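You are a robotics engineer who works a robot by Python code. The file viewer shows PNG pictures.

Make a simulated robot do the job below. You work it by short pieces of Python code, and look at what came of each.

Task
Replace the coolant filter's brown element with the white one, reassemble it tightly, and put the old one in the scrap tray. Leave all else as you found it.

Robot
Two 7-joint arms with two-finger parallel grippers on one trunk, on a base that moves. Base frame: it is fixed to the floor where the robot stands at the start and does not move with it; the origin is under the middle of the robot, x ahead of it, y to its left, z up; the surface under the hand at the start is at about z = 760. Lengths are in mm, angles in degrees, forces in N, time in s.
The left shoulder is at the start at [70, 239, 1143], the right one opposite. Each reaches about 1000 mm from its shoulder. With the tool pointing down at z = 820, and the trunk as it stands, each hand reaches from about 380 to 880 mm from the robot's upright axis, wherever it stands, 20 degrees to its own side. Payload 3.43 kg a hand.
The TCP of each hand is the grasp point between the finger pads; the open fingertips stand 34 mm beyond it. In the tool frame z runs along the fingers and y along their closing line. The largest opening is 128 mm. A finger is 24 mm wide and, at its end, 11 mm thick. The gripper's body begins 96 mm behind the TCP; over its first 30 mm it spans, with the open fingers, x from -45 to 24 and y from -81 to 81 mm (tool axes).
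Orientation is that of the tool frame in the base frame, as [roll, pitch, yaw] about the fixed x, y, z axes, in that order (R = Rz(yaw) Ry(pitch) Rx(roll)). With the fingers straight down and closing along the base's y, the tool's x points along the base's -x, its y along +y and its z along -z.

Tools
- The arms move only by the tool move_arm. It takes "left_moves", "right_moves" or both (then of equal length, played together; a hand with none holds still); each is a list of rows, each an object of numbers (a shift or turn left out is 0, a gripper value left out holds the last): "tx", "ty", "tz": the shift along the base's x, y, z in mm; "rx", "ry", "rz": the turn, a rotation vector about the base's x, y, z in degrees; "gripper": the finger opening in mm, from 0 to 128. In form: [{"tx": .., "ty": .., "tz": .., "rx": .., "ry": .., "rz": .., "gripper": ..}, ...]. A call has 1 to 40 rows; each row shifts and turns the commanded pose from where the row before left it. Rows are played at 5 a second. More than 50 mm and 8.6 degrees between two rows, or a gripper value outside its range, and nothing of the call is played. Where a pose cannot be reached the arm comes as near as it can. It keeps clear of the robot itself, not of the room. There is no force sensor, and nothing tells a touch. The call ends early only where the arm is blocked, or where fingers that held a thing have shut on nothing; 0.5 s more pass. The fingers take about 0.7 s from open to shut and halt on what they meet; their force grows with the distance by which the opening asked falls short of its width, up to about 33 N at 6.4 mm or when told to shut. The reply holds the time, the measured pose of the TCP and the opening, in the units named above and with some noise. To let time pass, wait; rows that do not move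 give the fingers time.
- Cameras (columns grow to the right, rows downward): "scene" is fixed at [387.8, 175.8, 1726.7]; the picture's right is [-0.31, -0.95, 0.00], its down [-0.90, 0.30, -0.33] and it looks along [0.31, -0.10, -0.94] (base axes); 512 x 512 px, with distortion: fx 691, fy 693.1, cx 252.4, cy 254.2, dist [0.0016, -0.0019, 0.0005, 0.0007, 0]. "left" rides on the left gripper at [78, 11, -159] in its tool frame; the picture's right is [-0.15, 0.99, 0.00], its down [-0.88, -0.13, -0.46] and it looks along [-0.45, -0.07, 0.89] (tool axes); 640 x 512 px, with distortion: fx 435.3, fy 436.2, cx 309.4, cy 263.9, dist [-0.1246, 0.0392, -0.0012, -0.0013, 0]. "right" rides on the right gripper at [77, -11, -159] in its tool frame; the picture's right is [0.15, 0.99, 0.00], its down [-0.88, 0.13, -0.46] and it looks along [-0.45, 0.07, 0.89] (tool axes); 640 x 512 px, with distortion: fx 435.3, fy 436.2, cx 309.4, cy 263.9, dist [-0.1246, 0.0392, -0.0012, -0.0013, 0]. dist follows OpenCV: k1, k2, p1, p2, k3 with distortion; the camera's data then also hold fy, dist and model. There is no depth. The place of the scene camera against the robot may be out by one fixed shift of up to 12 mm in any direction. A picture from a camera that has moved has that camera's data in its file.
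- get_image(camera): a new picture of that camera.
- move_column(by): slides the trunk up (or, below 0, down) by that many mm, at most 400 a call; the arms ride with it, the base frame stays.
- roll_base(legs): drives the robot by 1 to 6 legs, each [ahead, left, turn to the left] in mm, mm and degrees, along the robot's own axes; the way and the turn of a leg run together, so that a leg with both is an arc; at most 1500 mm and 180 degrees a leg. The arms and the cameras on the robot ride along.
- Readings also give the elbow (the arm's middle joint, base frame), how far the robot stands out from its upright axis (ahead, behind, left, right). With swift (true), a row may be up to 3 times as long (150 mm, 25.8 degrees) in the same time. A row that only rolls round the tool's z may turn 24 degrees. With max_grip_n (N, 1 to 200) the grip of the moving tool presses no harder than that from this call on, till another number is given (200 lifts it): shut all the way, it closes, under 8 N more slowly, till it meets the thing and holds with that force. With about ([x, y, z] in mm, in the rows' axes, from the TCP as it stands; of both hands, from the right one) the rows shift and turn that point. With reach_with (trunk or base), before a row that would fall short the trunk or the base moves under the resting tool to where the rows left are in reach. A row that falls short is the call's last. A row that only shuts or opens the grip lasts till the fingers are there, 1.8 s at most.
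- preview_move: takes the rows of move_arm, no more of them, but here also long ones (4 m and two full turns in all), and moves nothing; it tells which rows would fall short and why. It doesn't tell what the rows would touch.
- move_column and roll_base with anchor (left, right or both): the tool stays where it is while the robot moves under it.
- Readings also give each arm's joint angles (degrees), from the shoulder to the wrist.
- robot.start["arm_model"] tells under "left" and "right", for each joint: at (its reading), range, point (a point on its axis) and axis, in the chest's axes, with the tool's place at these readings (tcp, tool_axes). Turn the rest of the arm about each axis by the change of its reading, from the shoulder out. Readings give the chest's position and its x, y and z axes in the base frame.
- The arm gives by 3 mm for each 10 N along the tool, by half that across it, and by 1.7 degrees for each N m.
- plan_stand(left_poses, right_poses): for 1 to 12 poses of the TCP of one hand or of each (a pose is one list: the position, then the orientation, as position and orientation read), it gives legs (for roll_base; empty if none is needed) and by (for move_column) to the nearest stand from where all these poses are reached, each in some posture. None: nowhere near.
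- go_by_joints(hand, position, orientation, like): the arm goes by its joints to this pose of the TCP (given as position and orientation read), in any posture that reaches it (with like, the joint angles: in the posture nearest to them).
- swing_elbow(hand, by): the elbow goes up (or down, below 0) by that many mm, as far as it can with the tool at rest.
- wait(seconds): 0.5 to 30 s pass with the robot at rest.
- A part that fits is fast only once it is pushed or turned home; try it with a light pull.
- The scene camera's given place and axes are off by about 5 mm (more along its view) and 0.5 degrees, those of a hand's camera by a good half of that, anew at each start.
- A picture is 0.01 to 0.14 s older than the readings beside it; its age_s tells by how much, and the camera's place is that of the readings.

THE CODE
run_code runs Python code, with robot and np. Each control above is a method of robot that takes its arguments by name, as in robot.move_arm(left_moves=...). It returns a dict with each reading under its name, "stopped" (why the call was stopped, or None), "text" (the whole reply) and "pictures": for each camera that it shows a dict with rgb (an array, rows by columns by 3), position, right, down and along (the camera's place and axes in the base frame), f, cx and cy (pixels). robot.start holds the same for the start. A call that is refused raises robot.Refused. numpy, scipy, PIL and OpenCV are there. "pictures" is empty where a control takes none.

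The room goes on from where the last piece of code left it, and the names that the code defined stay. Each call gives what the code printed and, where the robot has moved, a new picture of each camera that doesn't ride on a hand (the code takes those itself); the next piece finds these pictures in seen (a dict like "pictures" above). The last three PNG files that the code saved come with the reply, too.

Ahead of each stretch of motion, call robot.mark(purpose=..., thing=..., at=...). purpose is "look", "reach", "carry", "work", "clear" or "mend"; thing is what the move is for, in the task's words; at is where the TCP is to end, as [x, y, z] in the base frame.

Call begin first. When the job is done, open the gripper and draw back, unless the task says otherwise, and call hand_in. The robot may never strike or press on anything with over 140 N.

Request:
begin()

```text
The code runs in /workdir/runs/start0.
time: 0.0
left_position: [418.4, 365.5, 1029.4]
left_orientation: [-179.9, 0.0, 180.0]
left_gripper_width: 127.9
left_joint angles: [75.5, 67.0, -48.0, 130.7, 105.1, -115.1, 65.0]
left_elbow: [257.6, 621.5, 1114.4]
right_position: [519.4, -63.4, 1029.9]
right_orientation: [-179.9, -0.2, 179.9]
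right_gripper_width: 128.0
right_joint angles: [85.0, 21.3, -63.0, 111.0, -85.3, 115.1, -90.4]
right_elbow: [479.2, -366.2, 1119.0]
trunk travel left (down, up): [-623.0, 317.0]
robot x, y, heading: [-0.5, 0.3, -0.2]
stands out: [575.0, 299.0, 708.0, 443.0]
chest position: [5.0, 2.3, 1142.4]
chest axes: [[1.0, 0.0, -0.0037], [0.0, 1.0, -0.0013], [0.0037, 0.0013, 1.0]]
at 0 s; pictures: scene
```

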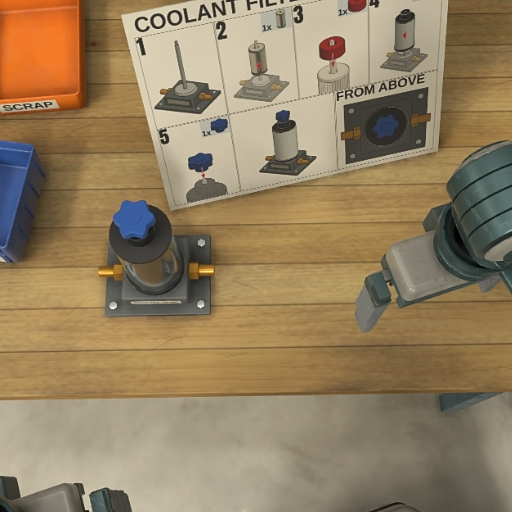

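```python
from PIL import Image
import json
print({k:(v if k not in('pictures',) else list(v)) for k,v in robot.start.items()})
P={}
for c in ['scene','left','right']:
    r=robot.get_image(camera=c)
    p=r['pictures'][c]; P[c]=p
    print(c,{k:v for k,v in p.items() if k!='rgb'})
    im=Image.fromarray(p['rgb']); 
    im.resize((im.width*2,im.height*2),Image.LANCZOS).save(c+'.png')
```

```text
{'stopped': None, 'text': 'time: 0.0\nleft_position: [418.4, 365.5, 1029.4]\nleft_orientation: [-179.9, 0.0, 180.0]\nleft_gripper_width: 127.9\nleft_joint angles: [75.5, 67.0, -48.0, 130.7, 105.1, -115.1, 65.0]\nleft_elbow: [257.6, 621.5, 1114.4]\nright_position: [519.4, -63.4, 1029.9]\nright_orientation: [-179.9, -0.2, 179.9]\nright_gripper_width: 128.0\nright_joint angles: [85.0, 21.3, -63.0, 111.0, -85.3, 115.1, -90.4]\nright_elbow: [479.2, -366.2, 1119.0]\ntrunk travel left (down, up): [-623.0, 317.0]\nrobot x, y, heading: [-0.5, 0.3, -0.2]\nstands out: [575.0, 299.0, 708.0, 443.0]\nchest position: [5.0, 2.3, 1142.4]\nchest axes: [[1.0, 0.0, -0.0037], [0.0, 1.0, -0.0013], [0.0037, 0.0013, 1.0]]', 'time': 0.0, 'left_position': [418.4, 365.5, 1029.4], 'left_orientation': [-179.9, 0.0, 180.0], 'left_gripper_width': 127.9, 'left_joint angles': [75.5, 67.0, -48.0, 130.7, 105.1, -115.1, 65.0], 'left_elbow': [257.6, 621.5, 1114.4], 'right_position': [519.4, -63.4, 1029.9], 'right_orientation': [-179.9, -0.2, 179.9], 'right_gripper_width': 128.0, 'right_joint angles': [85.0, 21.3, -63.0, 111.0, -85.3, 115.1, -90.4], 'right_elbow': [479.2, -366.2, 1119.0], 'trunk travel left (down, up)': [-623.0, 317.0], 'robot x, y, heading': [-0.5, 0.3, -0.2], 'stands out': [575.0, 299.0, 708.0, 443.0], 'chest position': [5.0, 2.3, 1142.4], 'chest axes': [[1.0, 0.0, -0.0037], [0.0, 1.0, -0.0013], [0.0037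, 0.0013, 1.0]], 'pictures': ['scene', 'right', 'left'], 'arm_model': {'left': {'at': [75.52, 67.04, -47.97, 130.75, 105.07, -115.12, 64.99], 'range': [[-66.0, 170.0], [-23.0, 147.0], [-147.0, 147.0], [2.0, 144.0], [-164.0, 164.0], [-115.0, 115.0], [-172.0, 172.0]], 'point': [[65.7, 161.8, 0.8], [65.7, 238.0, 0.9], [114.3, 356.3, -11.3], [254.7, 623.0, -24.1], [322.7, 551.2, 29.6], [409.7, 363.3, 127.0], [410.1, 363.3, 72.0]], 'axis': [[0.0, -1.0, -0.0013], [0.2465, -0.0012, 0.9692], [-0.378, -0.9209, 0.095], [0.4145, -0.2601, -0.8721], [-0.3804, 0.821, -0.4256], [-0.906, -0.4231, -0.0064], [-0.0063, -0.0016, 1.0]], 'slides': [False, False, False, False, False, False, False], 'tcp': [411.2, 363.6, -109.0], 'tool_axes': [[-1.0, -0.0004, -0.0063], [-0.0004, 1.0, 0.0016], [0.0063, 0.0016, -1.0]]}, 'right': {'at': [85.04, 21.3, -62.99, 110.99, -85.31, 115.14, -90.41], 'range': [[-66.0, 170.0], [-23.0, 147.0], [-147.0, 147.0], [2.0, 144.0], [-164.0, 164.0], [-115.0, 115.0], [-172.0, 172.0]], 'point': [[65.7, -164.7, 0.4], [65.7, -240.9, 0.3], [185.1, -287.6, -9.7], [475.3, -369.4, -19.0], [508.1, -273.3, 29.5], [509.0, -66.3, 127.1], [509.3, -66.2, 72.1]], 'axis': [[0.0, -1.0, -0.0013], [-0.0828, 0.0013, -0.9966], [0.9285, -0.3631, -0.0776], [-0.0906, -0.4242, 0.901], [0.0036, 0.9046, 0.4263], [-1.0, 0.007, -0.0065], [0.0066, 0.0015, -1.0]], 'slides': [False, False, False, False, False, False, False], 'tcp': [510.5, -65.9, -108.9], 'tool_axes': [[-1.0, -0.0001, -0.0066], [-0.0001, 1.0, 0.0015], [0.0066, 0.0015, -1.0]]}}}
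scene {'position': array([ 387.8,  175.8, 1726.7]), 'right': array([-0.3138, -0.9495,  0.    ]), 'down': array([-0.8972,  0.2965, -0.3273]), 'along': array([ 0.3107, -0.1027, -0.9449]), 'f': 691.0, 'cx': 252.4, 'cy': 254.2, 'fy': 693.1, 'dist': array([ 0.0016, -0.0019,  0.0005,  0.0007,  0.    ]), 'model': 'radial', 'age_s': 0.019}
left {'position': array([ 340.7,  377.9, 1186.6]), 'right': array([ 0.1471,  0.9891, -0.0022]), 'down': array([ 0.8809, -0.13  ,  0.4552]), 'along': array([ 0.4499, -0.0689, -0.8904]), 'f': 435.3, 'cx': 309.4, 'cy': 263.9, 'fy': 436.2, 'dist': array([-0.1246,  0.0392, -0.0012, -0.0013,  0.    ]), 'model': 'radial', 'age_s': 0.034}
right {'position': array([ 442. ,  -75. , 1188.1]), 'right': array([-1.470e-01,  9.891e-01, -8.000e-04]), 'down': array([0.8805, 0.1312, 0.4555]), 'along': array([ 0.4506,  0.0662, -0.8902]), 'f': 435.3, 'cx': 309.4, 'cy': 263.9, 'fy': 436.2, 'dist': array([-0.1246,  0.0392, -0.0012, -0.0013,  0.    ]), 'model': 'radial', 'age_s': 0.023}
at 0 s; pictures: scene.png, left.png, right.png
```

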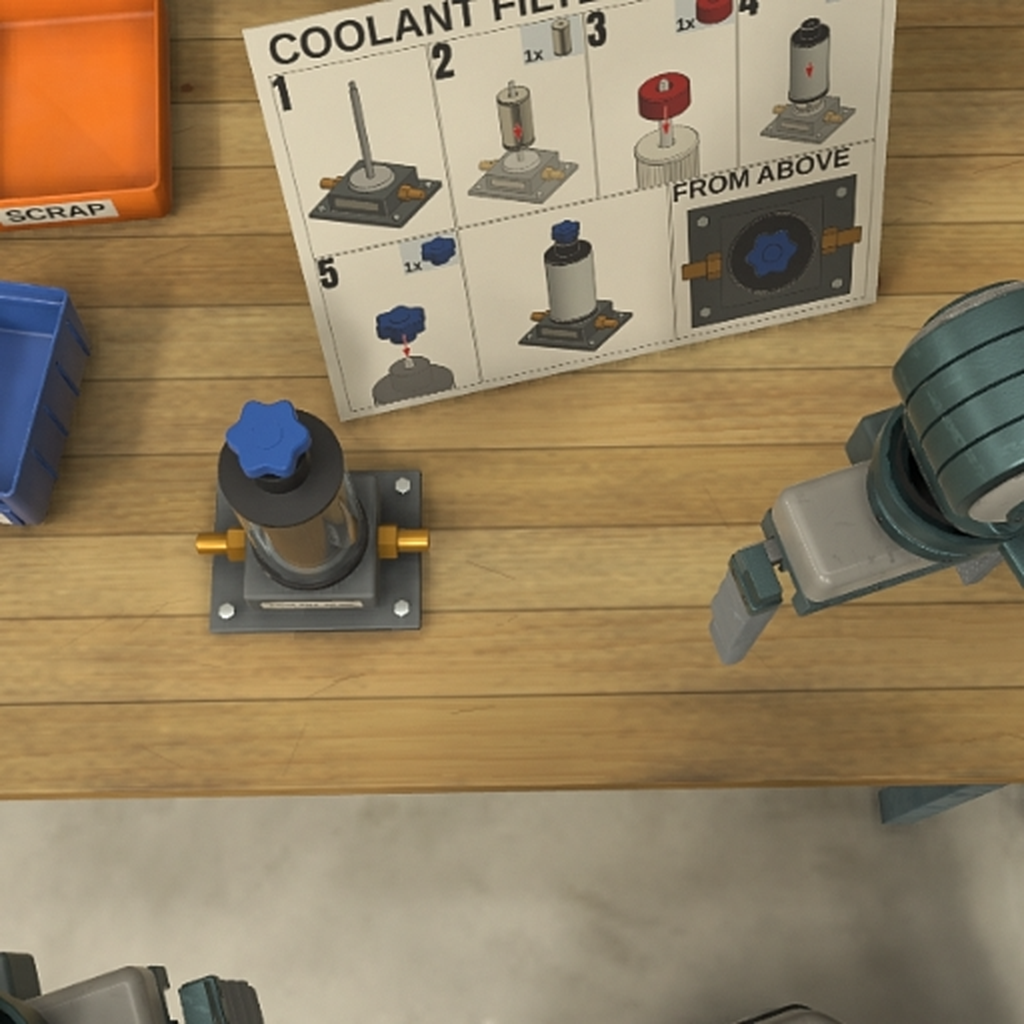

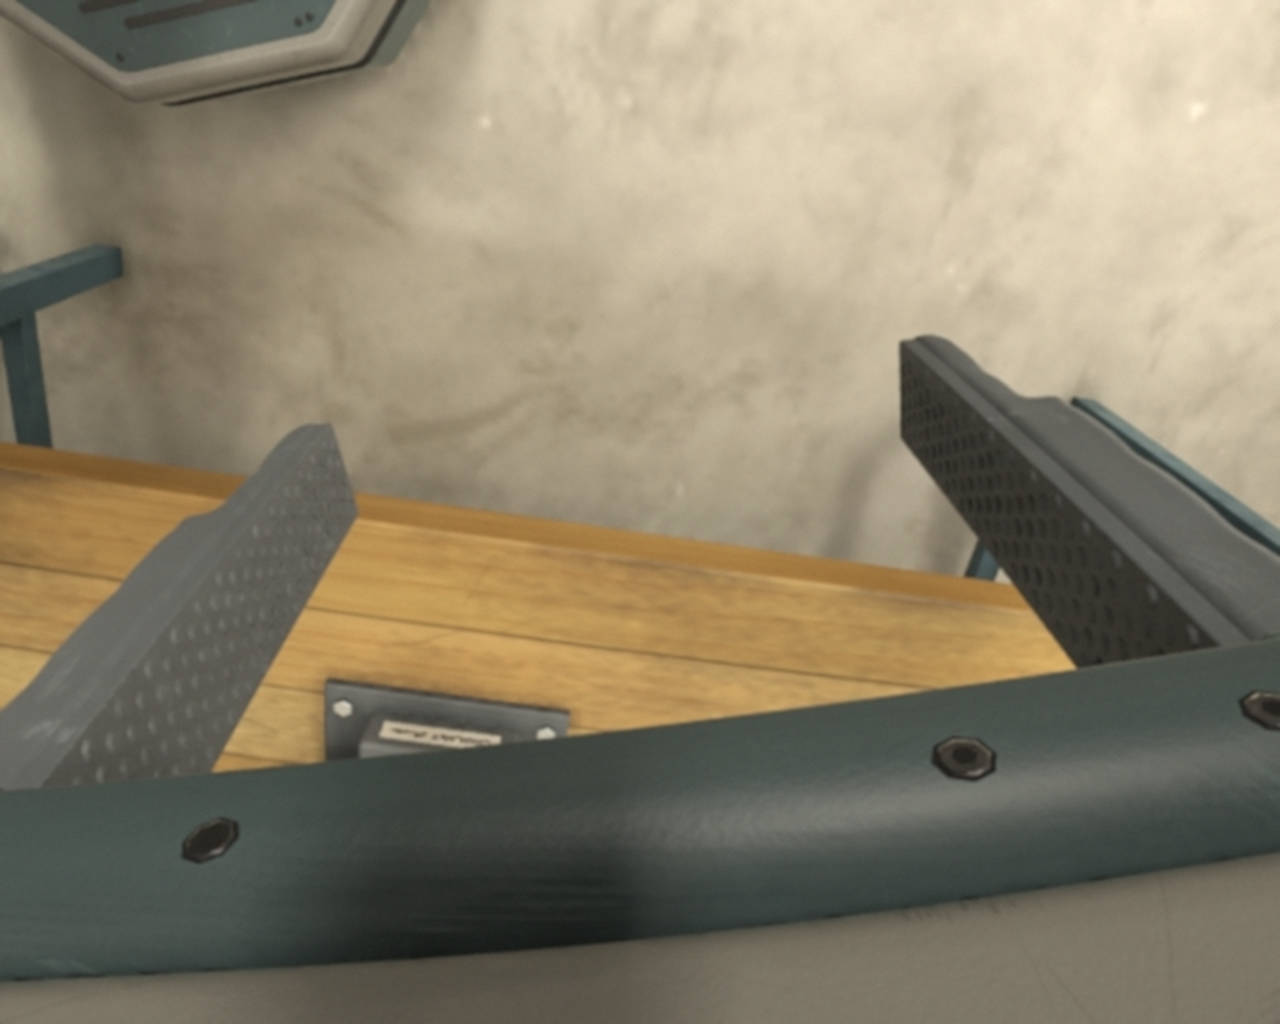

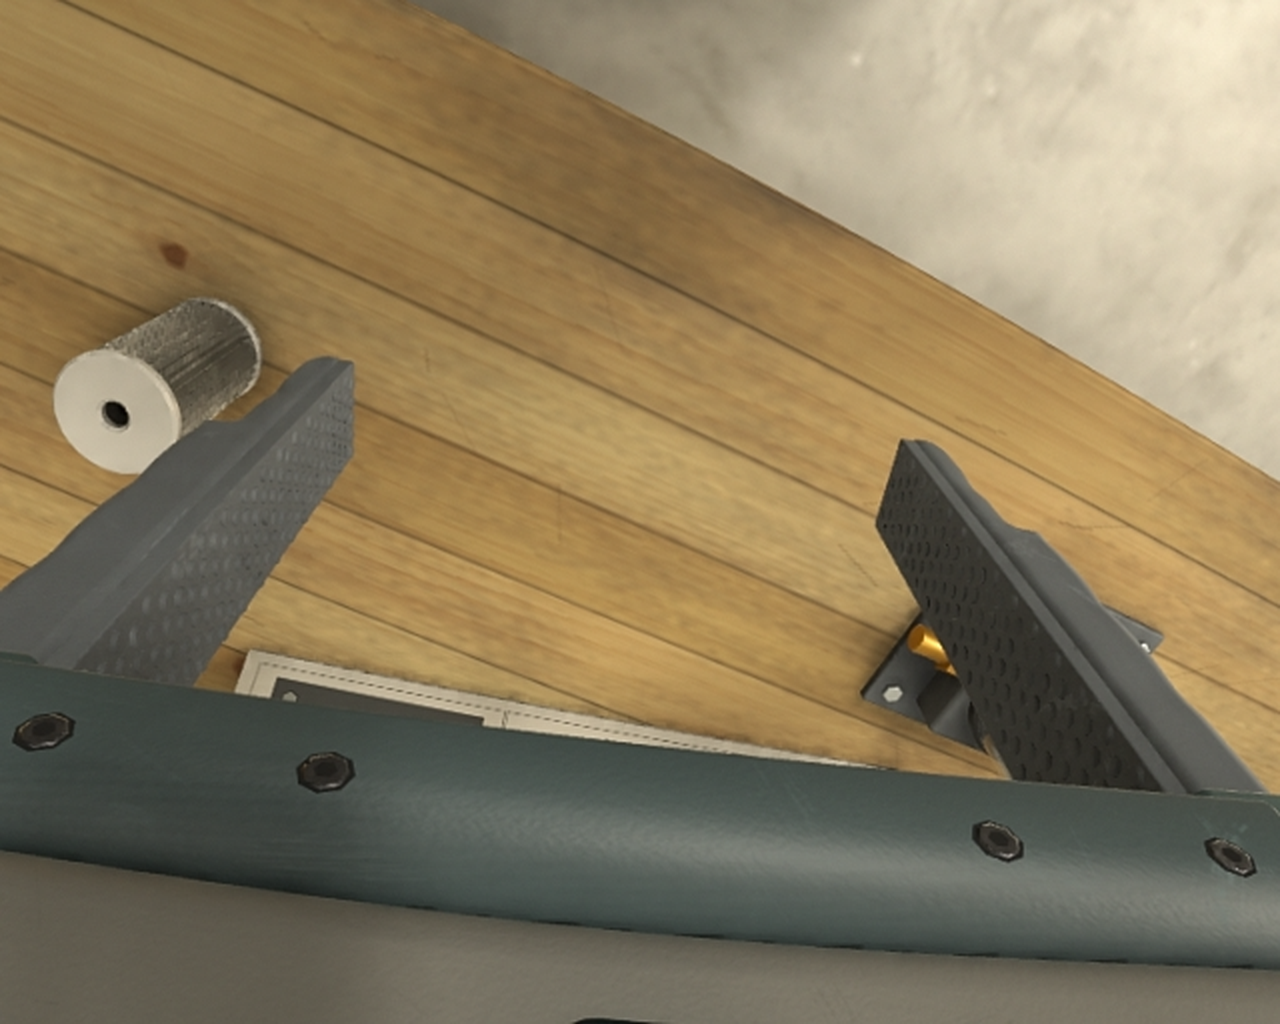

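```python
import cv2
from scipy.spatial.transform import Rotation as Rot
def grab(c,n=1):
    ps=[robot.get_image(camera=c)['pictures'][c] for i in range(n)]
    p=dict(ps[-1]); p['rgb']=np.mean([q['rgb'].astype(float) for q in ps],0).round().astype(np.uint8)
    for k in ['position','right','down','along']: p[k]=np.mean([q[k] for q in ps],0)
    return p
def KD(p): return np.array([[p['f'],0,p['cx']],[0,p.get('fy',p['f']),p['cy']],[0,0,1.]]),np.array(p.get('dist',np.zeros(5)),float)
def ray(p,u,v):
    K,D=KD(p)
    x,y=cv2.undistortPointsIter(np.array([[[u,v]]],float),K,D,None,None,(3,100,1e-9))[0,0]
    d=x*np.array(p['right'])+y*np.array(p['down'])+np.array(p['along'])
    return np.array(p['position'],float),d/np.linalg.norm(d)
def onz(p,u,v,z):
    o,d=ray(p,u,v); return o+d*(z-o[2])/d[2]
def proj(p,X):
    X=np.atleast_2d(np.array(X,float))-p['position']
    Xc=np.stack([X@p['right'],X@p['down'],X@p['along']],1)
    K,D=KD(p)
    return cv2.projectPoints(Xc,np.zeros(3),np.zeros(3),K,D)[0][:,0]
def tri(*obs):
    A=np.zeros((3,3));b=np.zeros(3);rs=[]
    for p,u,v in obs:
        o,d=ray(p,u,v);M=np.eye(3)-np.outer(d,d);A+=M;b+=M@o;rs.append((o,M))
    X=np.linalg.solve(A,b)
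    return X,[round(float(np.linalg.norm(M@(X-o))),1) for o,M in rs]
def crop(p,u0,v0,u1,v1,s,name,pts=None,gamma=1):
    a=p['rgb'][v0:v1,u0:u1]
    if gamma!=1: a=(255*(a/255.)**gamma).astype(np.uint8)
    a=cv2.resize(a,None,fx=s,fy=s,interpolation=cv2.INTER_CUBIC)
    a=np.ascontiguousarray(a)
    if pts is not None:
        for q in pts:
            cv2.circle(a,(int(round((q[0]-u0+.5)*s-.5)),int(round((q[1]-v0+.5)*s-.5))),1,(0,255,0),-1)
    Image.fromarray(a).save(name)
S0=grab('scene',8); R0=grab('right',4); L0=grab('left',4)
crop(S0,120,0,300,210,6,'a.png')
crop(S0,270,0,450,180,6,'b.png')
crop(S0,85,185,230,330,7,'c.png')
for n,uv in dict(bl=(105,316),br=(211,314.5),tr=(211,235),boltbl=(113,305),boltbr=(200.5,303.5),bolttr=(201,242.5)).items(): print(n,onz(S0,*uv,768))
print(tri((S0,201,242.5),(R0,446,346.5)))
print(tri((S0,113,305),(L0,273,366.5)),tri((S0,200.5,303.5),(L0,171.3,354)))
```

```text
bl [680.77387224 300.14167649 768.        ]
br [635.46219863 156.08890791 768.        ]
tr [750.8214917 120.4613427 768.       ]
boltbl [692.83553669 285.27113889 768.        ]
boltbr [655.60990643 165.61334817 768.        ]
bolttr [744.17986709 137.97113101 768.        ]
(array([743.55448637, 138.41627925, 767.43463466]), [0.9, 0.9])
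(array([691.00155626, 282.3305274 , 766.24260751]), [3.8, 3.8]) (array([651.43919853, 163.01811761, 771.62086327]), [4.0, 4.0])
at 0 s; pictures: a.png, b.png, c.png
```

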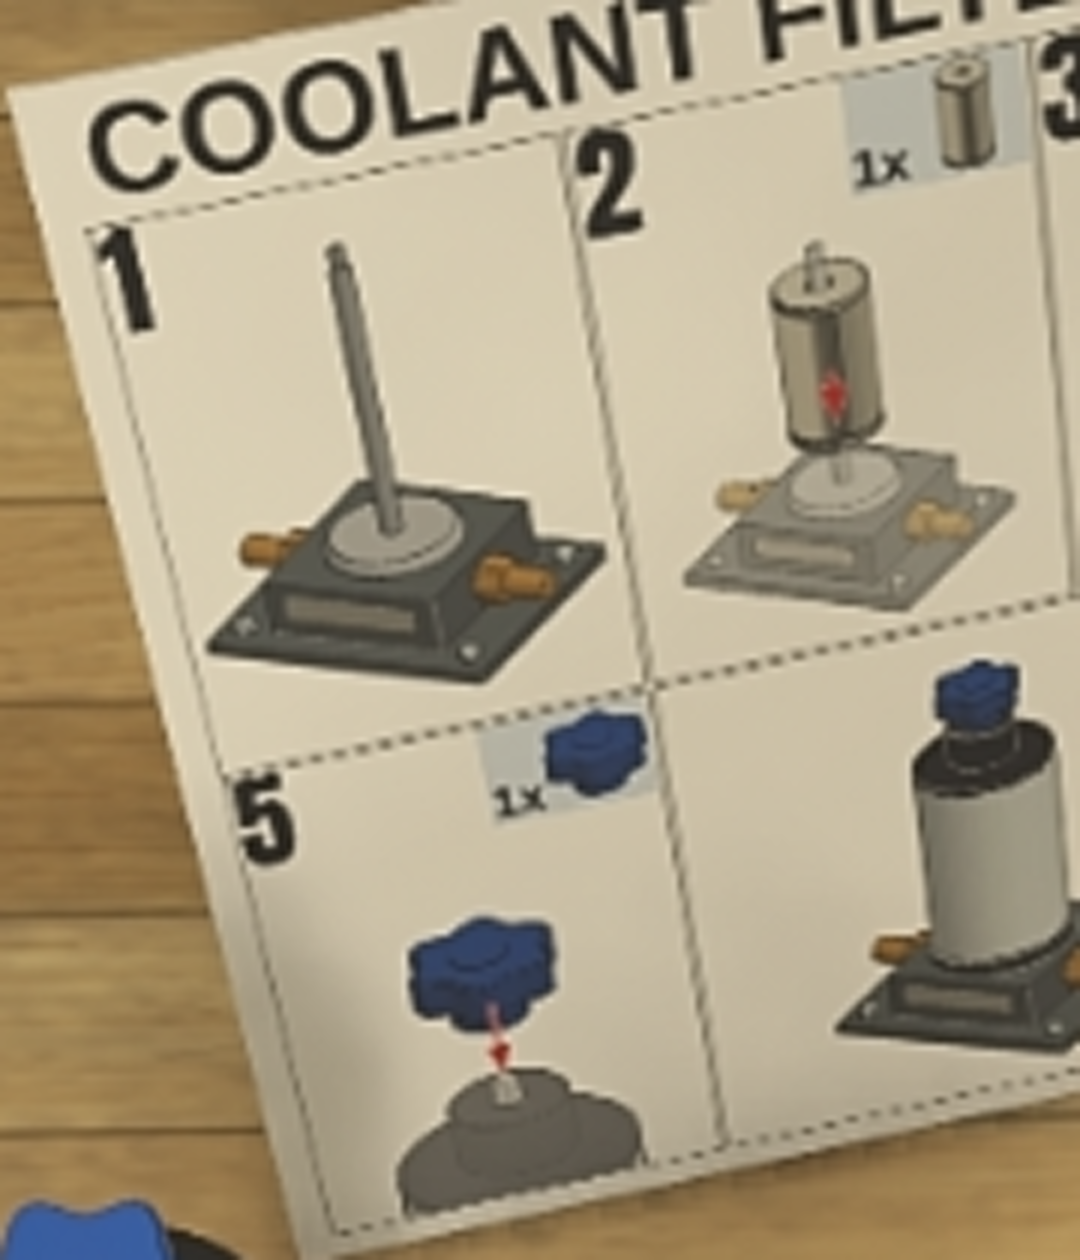

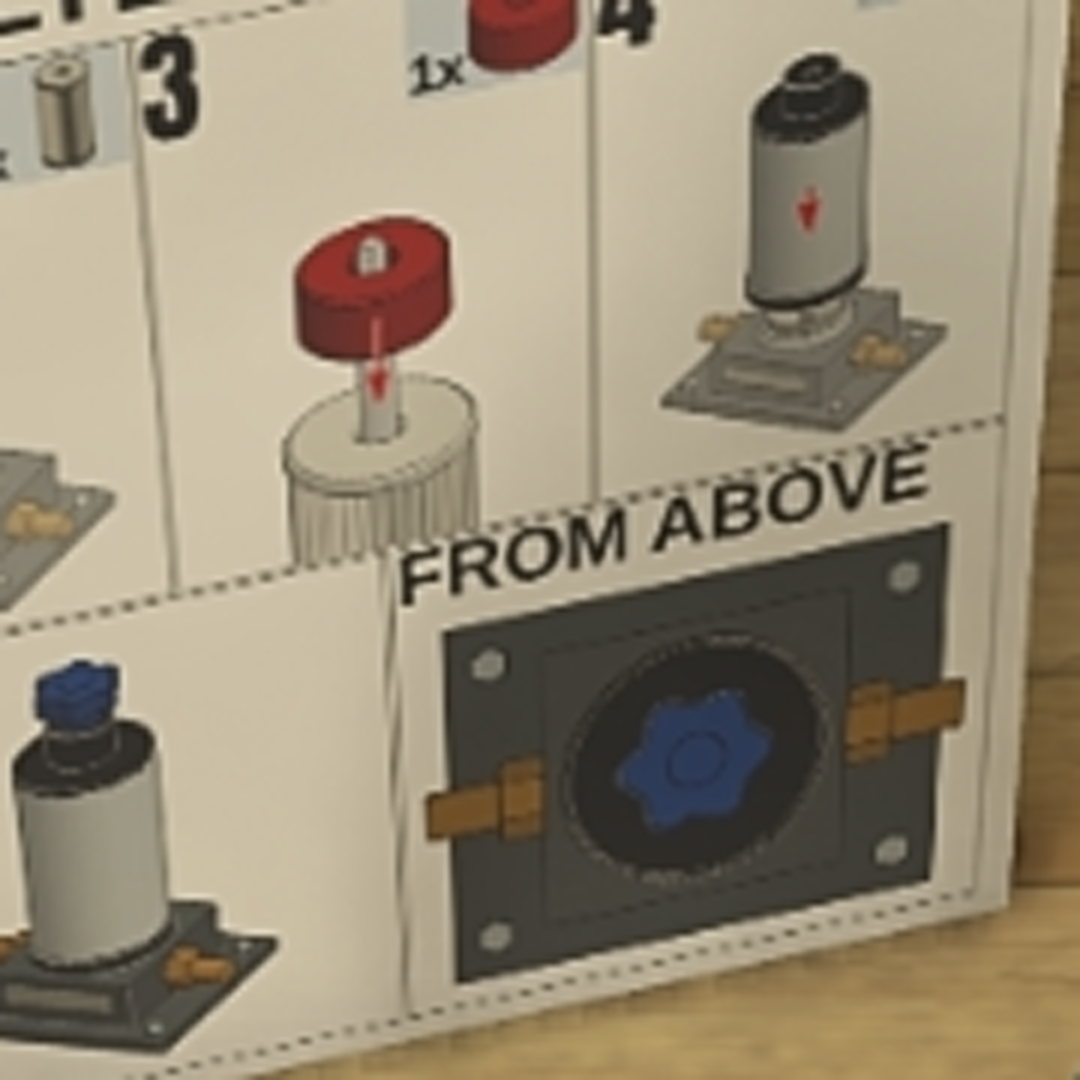

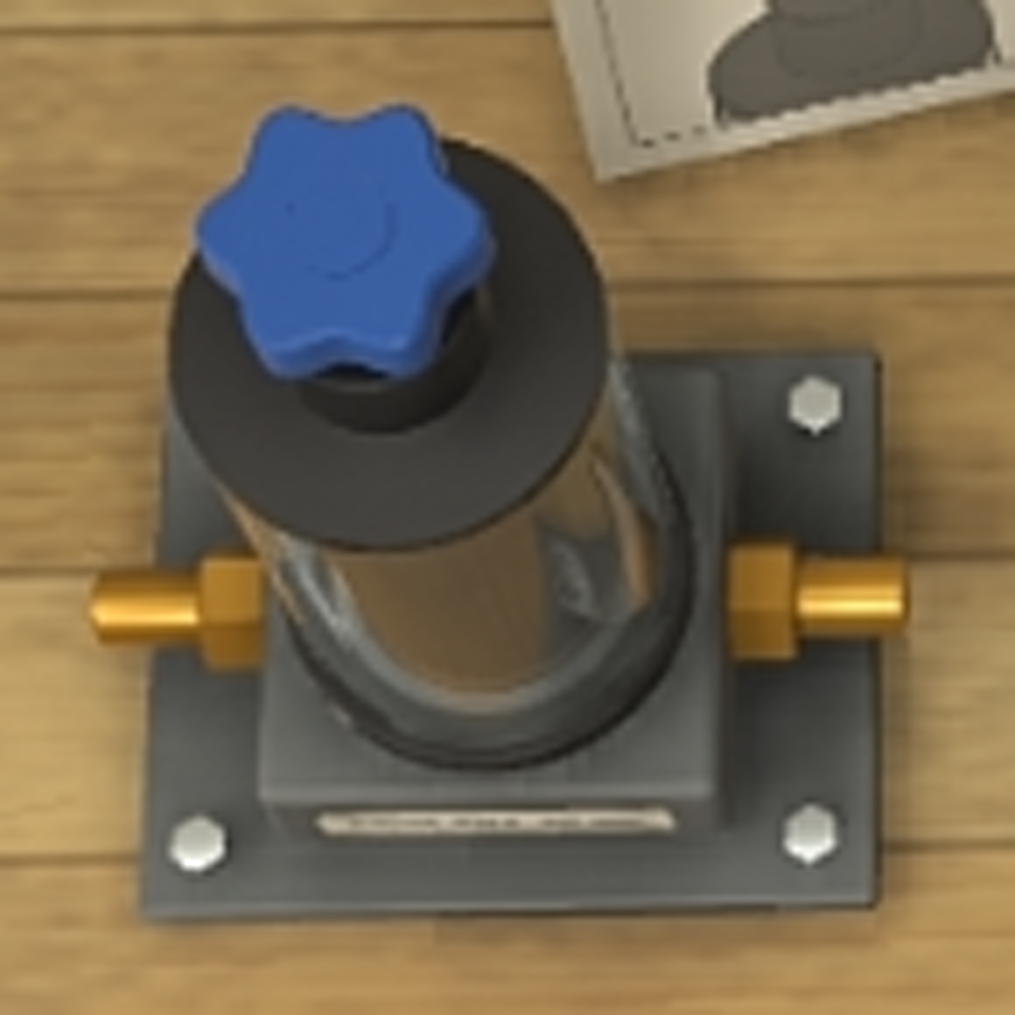

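```python
np.set_printoptions(precision=1,suppress=True)
C=np.array([718.5,211.6])
def cuv(x,y,u0,v0,s): return (u0+(x+.5)/s-.5, v0+(y+.5)/s-.5)
def zon(p,u,v,C):
    o,d=ray(p,u,v); t=((C-o[:2])@d[:2])/(d[:2]@d[:2]); X=o+t*d; return X
print('knob top',zon(S0,*cuv(338,220,85,185,7),C))
print('bowl top',zon(S0,*cuv(388,340,85,185,7),C))
print('block top',zon(S0,*cuv(493,585,85,185,7),C))
for z in [980,1000]: print('knob w',np.linalg.norm(onz(S0,*cuv(196,228,85,185,7),z)-onz(S0,*cuv(486,220,85,185,7),z)))
for z in [930,950]: print('bowl w',np.linalg.norm(onz(S0,*cuv(168,345,85,185,7),z)-onz(S0,*cuv(610,335,85,185,7),z)))
for n,uv in dict(sheetbl=(172,210),sheetbr=(438,151),edge1=(0,398),edge2=(511,391),scrapbr=(85,110),scrapbl=(0,116),scraptr=(85,0),bin=(22,262),bin2=(45,177)).items(): print(n,onz(S0,*uv,760))
print('sheet br',tri((S0,438,151),(R0,124,325)))
print('white bottom',onz(R0,107.5,174,760))
for z in [850,860,870,880]:print('white top',onz(R0,58,207,z), np.linalg.norm(onz(R0,27.5,200,z)-onz(R0,89,212,z)))
crop(R0,10,135,150,250,8,'a.png')
crop(S0,0,0,130,270,4,'b.png')
```

```text
knob top [718.5 211.9 987.3]
bowl top [718.4 212.2 932.1]
block top [718.4 212.2 792.9]
knob w 48.25897426829018
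knob w 46.96638087688023
bowl w 77.83648627121796
bowl w 75.88251397873103
sheetbl [810.9 164.2 760. ]
sheetbr [ 776.2 -257.5  760. ]
edge1 [616.2 467.6 760. ]
edge2 [ 403.7 -206.5  760. ]
scrapbr [1020.2  248.3  760. ]
scrapbl [1052.2  379.4  760. ]
scraptr [1227.1  197.8  760. ]
bin [800.9 397.3 760. ]
bin2 [925.2 334.8 760. ]
sheet br (array([ 776.3, -256.6,  759.1]), [1.3, 1.3])
white bottom [ 587.  -263.3  760. ]
white top [ 591.2 -269.   850. ] 54.308880326981765
white top [ 586.8 -263.3  860. ] 52.70258395528763
white top [ 582.3 -257.5  870. ] 51.096287583593366
white top [ 577.9 -251.8  880. ] 49.48999121189909
at 0 s; pictures: a.png, b.png
```

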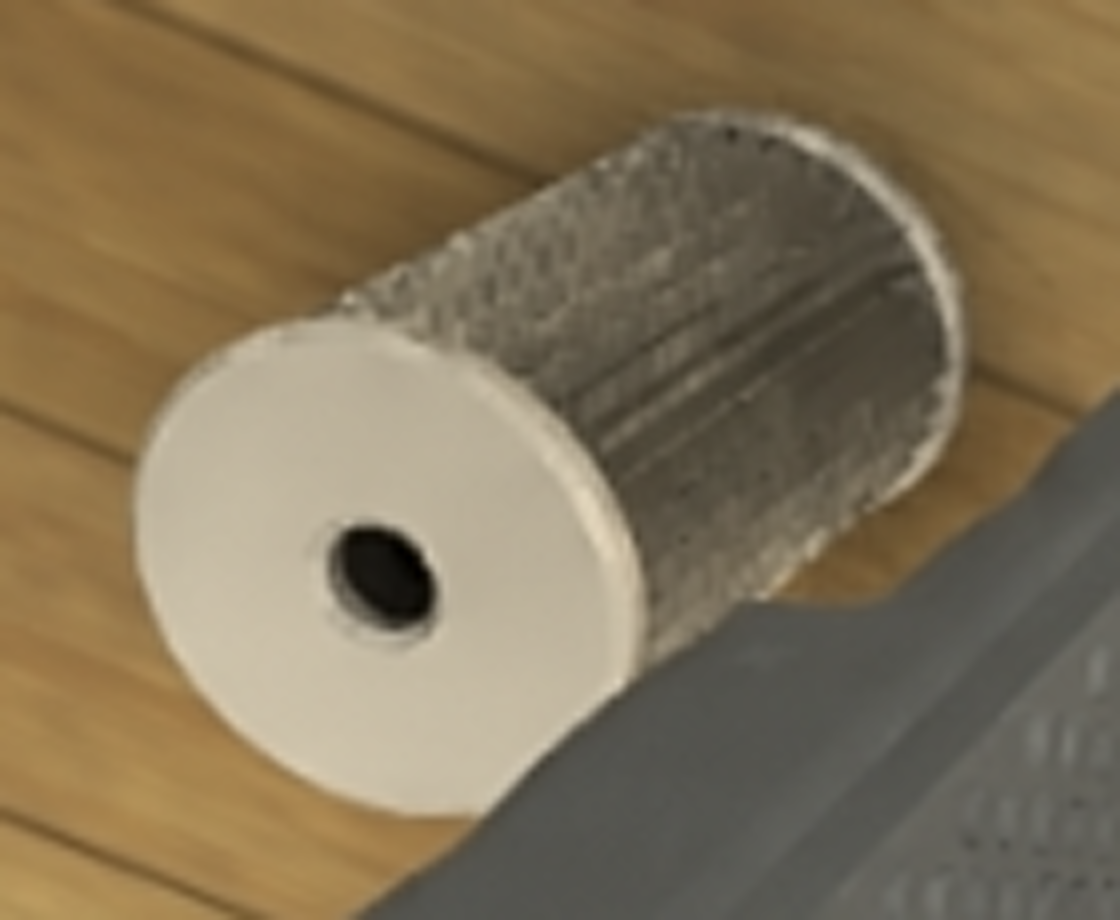

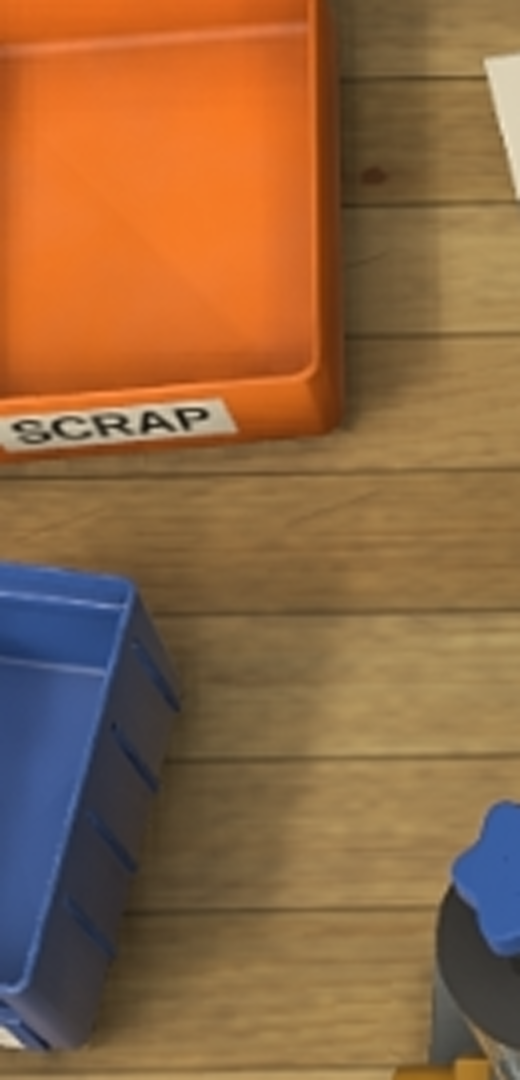

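```python
print('foot',onz(L0,60,128,40),onz(S0,441,398,40),onz(L0,490,280,40))
for z in [200,300]: print('base',onz(L0,66,48,z),onz(L0,180,30,z),onz(S0,400,503,z))
o,d=ray(S0,122,16); e=np.array([776.2-810.9,-257.5-164.2,0]);e/=np.linalg.norm(e)
t=((np.array([810.9,164.2,760])-o)@e)/(d@e); print('sheet TL',o+t*d)
for z in [800,900,1000]: print(onz(S0,122,16,z))
print('tray',onz(S0,79,94,800),onz(S0,77,7,763),onz(S0,0,13,763),onz(S0,0,100,800))
print('bin',[onz(S0,33,145,z) for z in (820,840,860)])
dn=[180,0,180]
print(robot.plan_stand(left_poses=[[718,212,1090]+dn,[718,212,880]+dn,[1095,320,850]+dn,[680,370,800]+dn],right_poses=[[718,212,1120]+dn,[718,212,880]+dn,[587,-263,845]+dn,[640,-40,880]+dn]))
AM=robot.start['arm_model']
def fk(h,q):
    m=AM[h];R=np.eye(3);t=np.zeros(3);pts=[]
    for i in range(7):
        a=np.array(m['axis'][i]);a=a/np.linalg.norm(a);p=np.array(m['point'][i])
        pts.append(R@p+t)
        Ri=Rot.from_rotvec(a*np.radians(q[i]-m['at'][i])).as_matrix()
        t=R@(p-Ri@p)+t;R=R@Ri
    return R@np.array(m['tcp'])+t,R@np.array(m['tool_axes']).T,pts
from scipy.optimize import least_squares
def Rdown(yaw): return Rot.from_euler('xyz',[180,0,180+yaw],degrees=True).as_matrix()
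def ik(h,P,R,base,dz,q0=None):
    Rb=Rot.from_euler('z',base[2],degrees=True).as_matrix()
    Pc=Rb.T@(np.array(P)-[base[0],base[1],1142+dz])-[5,2,0];Rc=Rb.T@R
    m=AM[h];lo,hi=np.array(m['range']).T
    q0=np.clip(m['at'] if q0 is None else q0,lo+1,hi-1)
    def f(q):
        p,r,_=fk(h,q)
        return np.r_[p-Pc,300*Rot.from_matrix(r@Rc.T).as_rotvec(),0.5*((q-(lo+hi)/2)/((hi-lo)/2))**3]
    s=least_squares(f,q0,bounds=(lo,hi),max_nfev=150)
    return s.x,round(np.linalg.norm(s.fun[:6]),1)
for base,dz in [((250,130,-17),150),((260,130,-10),150)]:
    print(base,dz)
    for h,P_,y in [('left',[718,212,1090],0),('left',[718,212,985],0),('left',[718,212,880],0),('left',[1095,320,850],0),('left',[680,370,800],0),('right',[718,212,1120],0),('right',[718,212,880],0),('right',[587,-263,845],0),('right',[640,-40,880],0)]:
        print(h,P_,*ik(h,P_,Rdown(y),base,dz))
```

```text
foot [ 422.4 -307.9   40. ] [ 453.1 -324.1   40. ] [1056.7  832.1   40. ]
base [ 252.7 -136.3  200. ] [264.5 117.  200. ] [ 275.8 -110.1  200. ]
base [261.6 -84.2 300. ] [272.2 143.4 300. ] [283.1 -91.4 300. ]
sheet TL [ 903.8  156.6 1093.7]
[1143.2  147.6  800. ]
[1061.7  150.7  900. ]
[ 980.2  153.7 1000. ]
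tray [1024.3  247.4  800. ] [1214.9  213.9  763. ] [1243.7  339.6  763. ] [1052.2  365.4  800. ]
bin [array([948. , 330.3, 820. ]), array([935.6, 326.9, 840. ]), array([923.3, 323.5, 860. ])]
{'stopped': None, 'text': 'legs: [[300.0, 75.0, 0.0], [0.0, 0.0, -15.0]]\nby: 100.0', 'legs': [[300.0, 75.0, 0.0], [0.0, 0.0, -15.0]], 'by': 100.0, 'pictures': {}}
(250, 130, -17) 150
left [718, 212, 1090] [ 103.7   49.8 -100.5  136.4   96.3  -83.6  102.4] 0.0
left [718, 212, 985] [ 86.3  49.7 -99.9 135.4  79.4 -82.8 103.5] 0.0
left [718, 212, 880] [ 68.1  48.7 -96.3 129.3  64.5 -82.  100.1] 0.0
left [1095, 320, 850] [ 69.1  33.2 -78.5  42.6  78.4 -77.3  26. ] 0.0
left [680, 370, 800] [ 34.   69.4 -75.3 130.2  50.4 -74.   81. ] 0.0
right [718, 212, 1120] [106.6 -12.3 -96.4  92.8 -73.8  79.6 -94.3] 0.0
right [718, 212, 880] [  74.7  -12.6 -102.4   87.4 -104.5   80.7  -94.2] 0.0
right [587, -263, 845] [  66.3   55.9  -98.3  124.  -117.2   75.2 -124.4] 0.0
right [640, -40, 880] [  78.    22.4 -107.4  121.7 -111.2   77.8  -93.7] 0.0
(260, 130, -10) 150
left [718, 212, 1090] [ 104.    40.6 -101.   132.7   96.8  -81.5  100.6] 0.0
left [718, 212, 985] [  88.2   40.4 -101.7  131.8   80.6  -81.3  102.2] 0.0
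left [718, 212, 880] [ 71.4  40.  -99.3 125.9  66.  -81.6  98.8] 0.0
left [1095, 320, 850] [ 70.5  20.8 -76.6  32.2  75.1 -78.1  20.8] 0.0
left [680, 370, 800] [ 43.9  61.9 -83.2 128.1  51.8 -77.1  79.3] 0.0
right [718, 212, 1120] [107.3  -4.9 -97.7 100.2 -74.1  78.3 -87.7] 0.0
right [718, 212, 880] [  76.7   -5.4 -103.9   94.9 -104.3   78.9  -86.7] 0.0
right [587, -263, 845] [  57.7   66.1  -91.7  129.6 -120.6   75.2 -122.2] 0.0
right [640, -40, 880] [  75.9   30.5 -106.7  128.3 -114.5   79.6  -88.2] 0.0
at 0 s; pictures: scene
```

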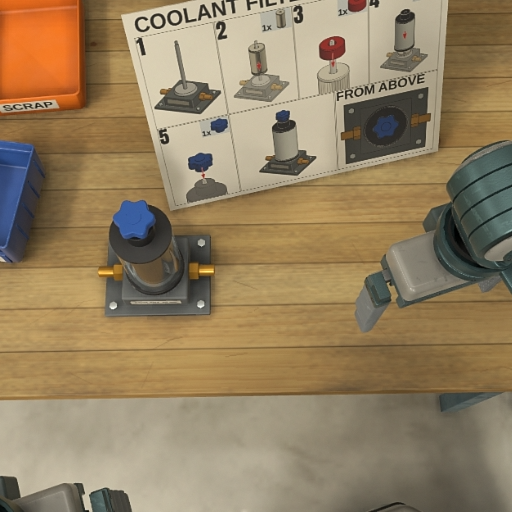

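```python
def show(r):
    print({k:r[k] for k in r if k in('stopped','time','robot x, y, heading') or k.startswith(('left_','right_'))})
robot.mark(purpose='reach',thing='coolant filter',at=[760,345,1170])
r=robot.move_column(by=140); show(r)
r=robot.roll_base(legs=[[238,145,-17]]); print(r['text'])
ST=r
def snap(c,name,n=2,s=2):
    p=grab(c,n); crop(p,0,0,p['rgb'].shape[1],512,s,name); return p
L1=snap('left','left.png');R1=snap('right','right.png')
```

```text
{'stopped': None, 'time': 2.1, 'left_position': [418.4, 367.1, 1167.2], 'left_orientation': [-179.9, 0.0, 180.0], 'left_gripper_width': 127.9, 'left_joint angles': [76.2, 67.1, -48.4, 130.6, 105.5, -115.1, 65.0], 'left_elbow': [261.6, 624.5, 1256.7], 'right_position': [517.0, -63.3, 1167.8], 'right_orientation': [-179.9, -0.2, 179.9], 'right_gripper_width': 128.0, 'right_joint angles': [85.3, 21.3, -63.1, 110.9, -85.0, 115.1, -90.3], 'right_elbow': [478.1, -367.7, 1261.8], 'robot x, y, heading': [-0.5, 0.3, -0.2]}
time: 4.9
left_position: [760.9, 336.6, 1168.5]
left_orientation: [-179.9, -0.1, 163.0]
left_gripper_width: 127.9
left_joint angles: [76.3, 67.1, -48.4, 130.7, 105.6, -115.1, 65.1]
left_elbow: [684.0, 631.0, 1254.6]
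right_position: [729.0, -103.4, 1169.5]
right_orientation: [-180.0, -0.1, 163.2]
right_gripper_width: 128.0
right_joint angles: [85.4, 21.3, -63.1, 110.9, -84.9, 115.1, -90.3]
right_elbow: [604.1, -384.9, 1261.2]
trunk travel left (down, up): [-760.0, 180.0]
robot x, y, heading: [256.7, 110.2, -16.9]
stands out: [575.0, 299.0, 708.0, 443.0]
chest position: [257.0, 108.4, 1279.2]
chest axes: [[0.9566, -0.2912, -0.0033], [0.2912, 0.9567, -0.0011], [0.0035, 0.0001, 1.0]]
at 5 s; pictures: scene, left.png, right.png
```

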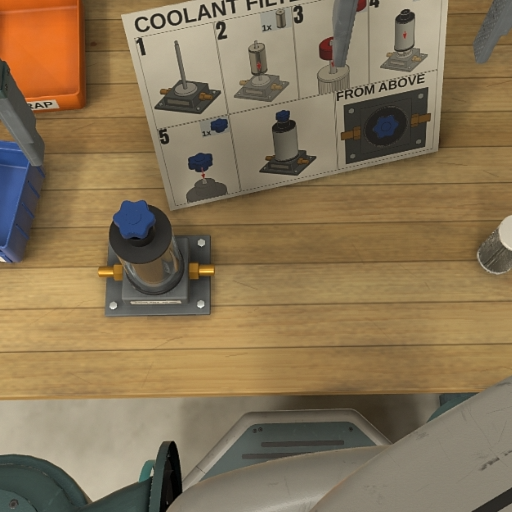

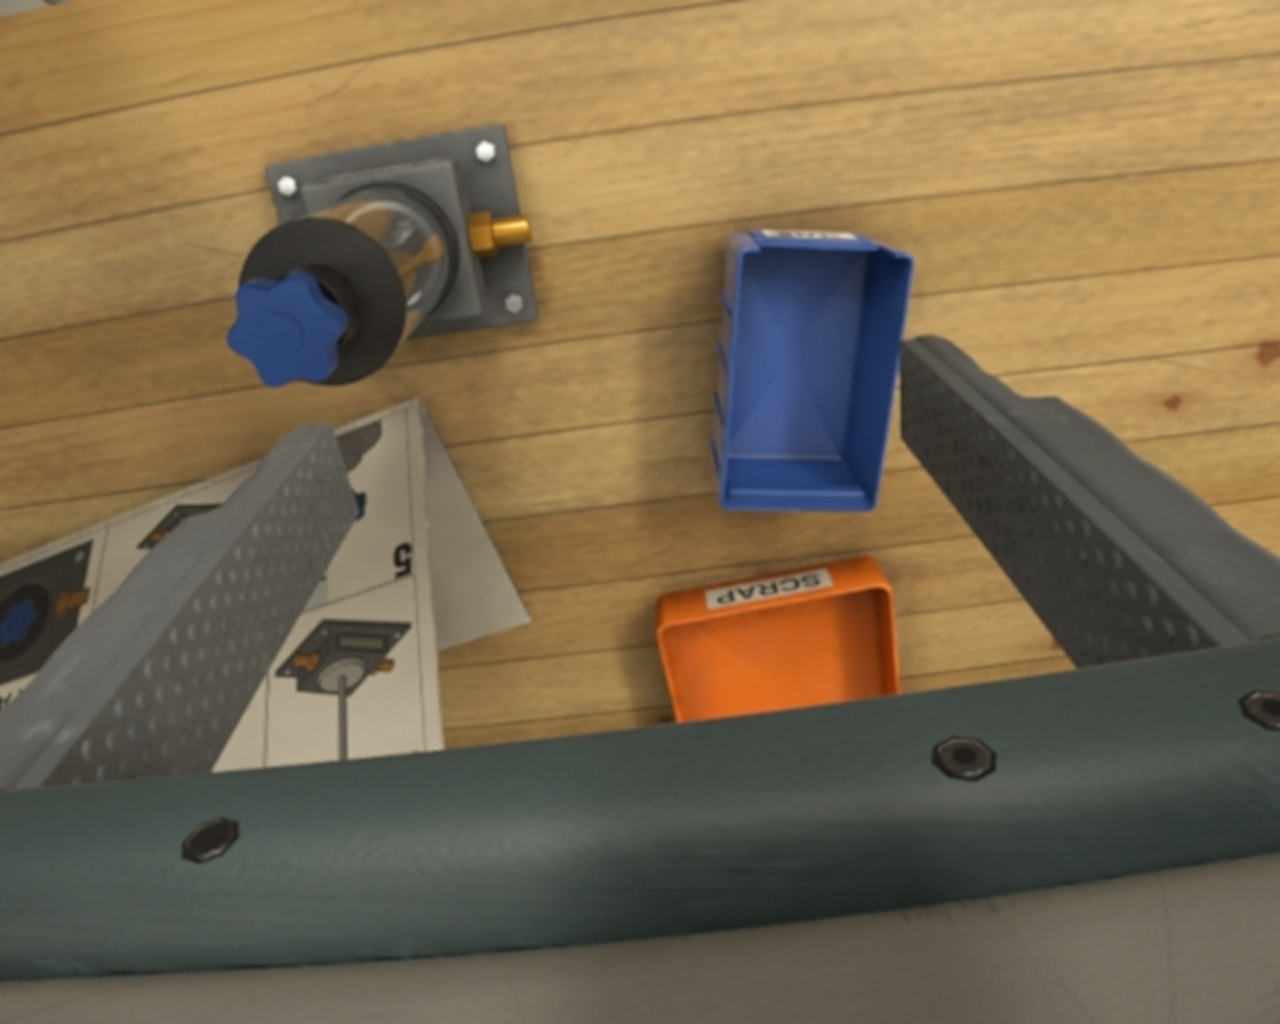

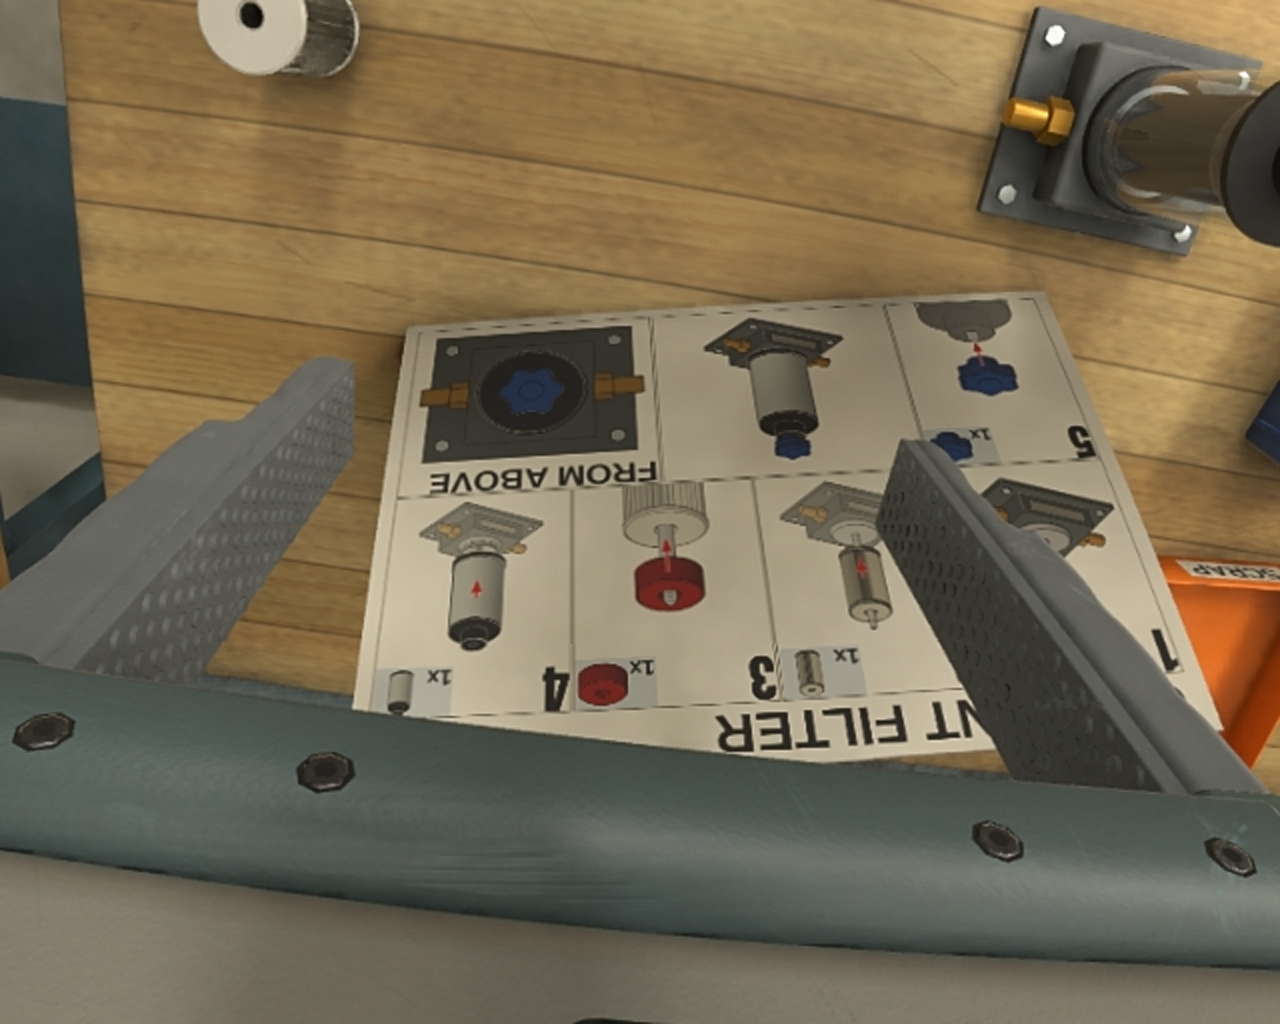

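```python
L1=grab('left',6);R1=grab('right',6);S1=grab('scene',4)
crop(L1,105,50,280,205,7,'a.png',gamma=.8)
crop(R1,480,0,640,135,7,'b.png',gamma=.8)
q=dict(rgb=np.vstack([R1['rgb'][140:370,170:530][::-1,::-1],L1['rgb'][100:140,220:580][::-1,::-1]]))
crop(q,0,0,360,270,4,'c.png')
print('knob',tri((S1,*cuv(338,220,85,185,7)),(L1,141.5,165.5)))
print('bl',tri((S1,113,305),(L1,242.7,75.3),(R1,621.5,39)),tri((L0,273,366.5),(L1,242.7,75.3)))
print('br',tri((S1,200.5,303.5),(L1,143.2,92.7),(R1,527.3,17.3)),tri((L0,171.3,354),(L1,143.2,92.7)))
print('tr',tri((S1,201,242.5),(R0,446,346.5),(R1,503.5,96.5)),tri((R0,446,346.5),(R1,503.5,96.5)))
print('white',tri((R0,57.3,207.2),(R1,125.3,7.3)))
print('tray',tri((S1,79,94),(L1,330,314)))
print('bin',tri((S1,33,145),(L1,361,254)))
rs=[robot.get_image(camera='left') for i in range(6)]
for r in rs: print(r['pictures']['left']['position'],r['pictures']['left']['along']*1000,r.get('left_position'),r.get('left_orientation'),r.get('time'))
```

```text
knob (array([709.8, 213.3, 999.4]), [3.6, 3.6])
bl (array([686.9, 283.3, 777.1]), [3.0, 4.9, 2.7]) (array([681.9, 282.4, 773.7]), [1.1, 1.1])
br (array([650.4, 164.5, 776.9]), [2.9, 5.5, 3.6]) (array([644.8, 163.8, 775.8]), [0.8, 0.8])
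tr (array([742.1, 138.1, 769.3]), [1.5, 0.7, 0.8]) (array([741.3, 138. , 769.3]), [0.2, 0.2])
white (array([ 588.5, -266.2,  856.5]), [0.2, 0.2])
tray (array([1015.8,  247. ,  808.6]), [2.2, 2.2])
bin (array([926.4, 326.1, 850.1]), [2.7, 2.7])
[ 688.1  369.6 1328.1] [ 411.4 -195.9 -890.2] None None None
[ 688.1  369.6 1328.1] [ 411.4 -195.9 -890.2] None None None
[ 688.1  369.6 1328.1] [ 411.4 -195.9 -890.2] None None None
[ 688.1  369.6 1328.1] [ 411.4 -195.9 -890.2] None None None
[ 688.1  369.6 1328.1] [ 411.4 -195.9 -890.2] None None None
[ 688.1  369.6 1328.1] [ 411.4 -195.9 -890.2] None None None
at 5 s; pictures: a.png, b.png, c.png
```

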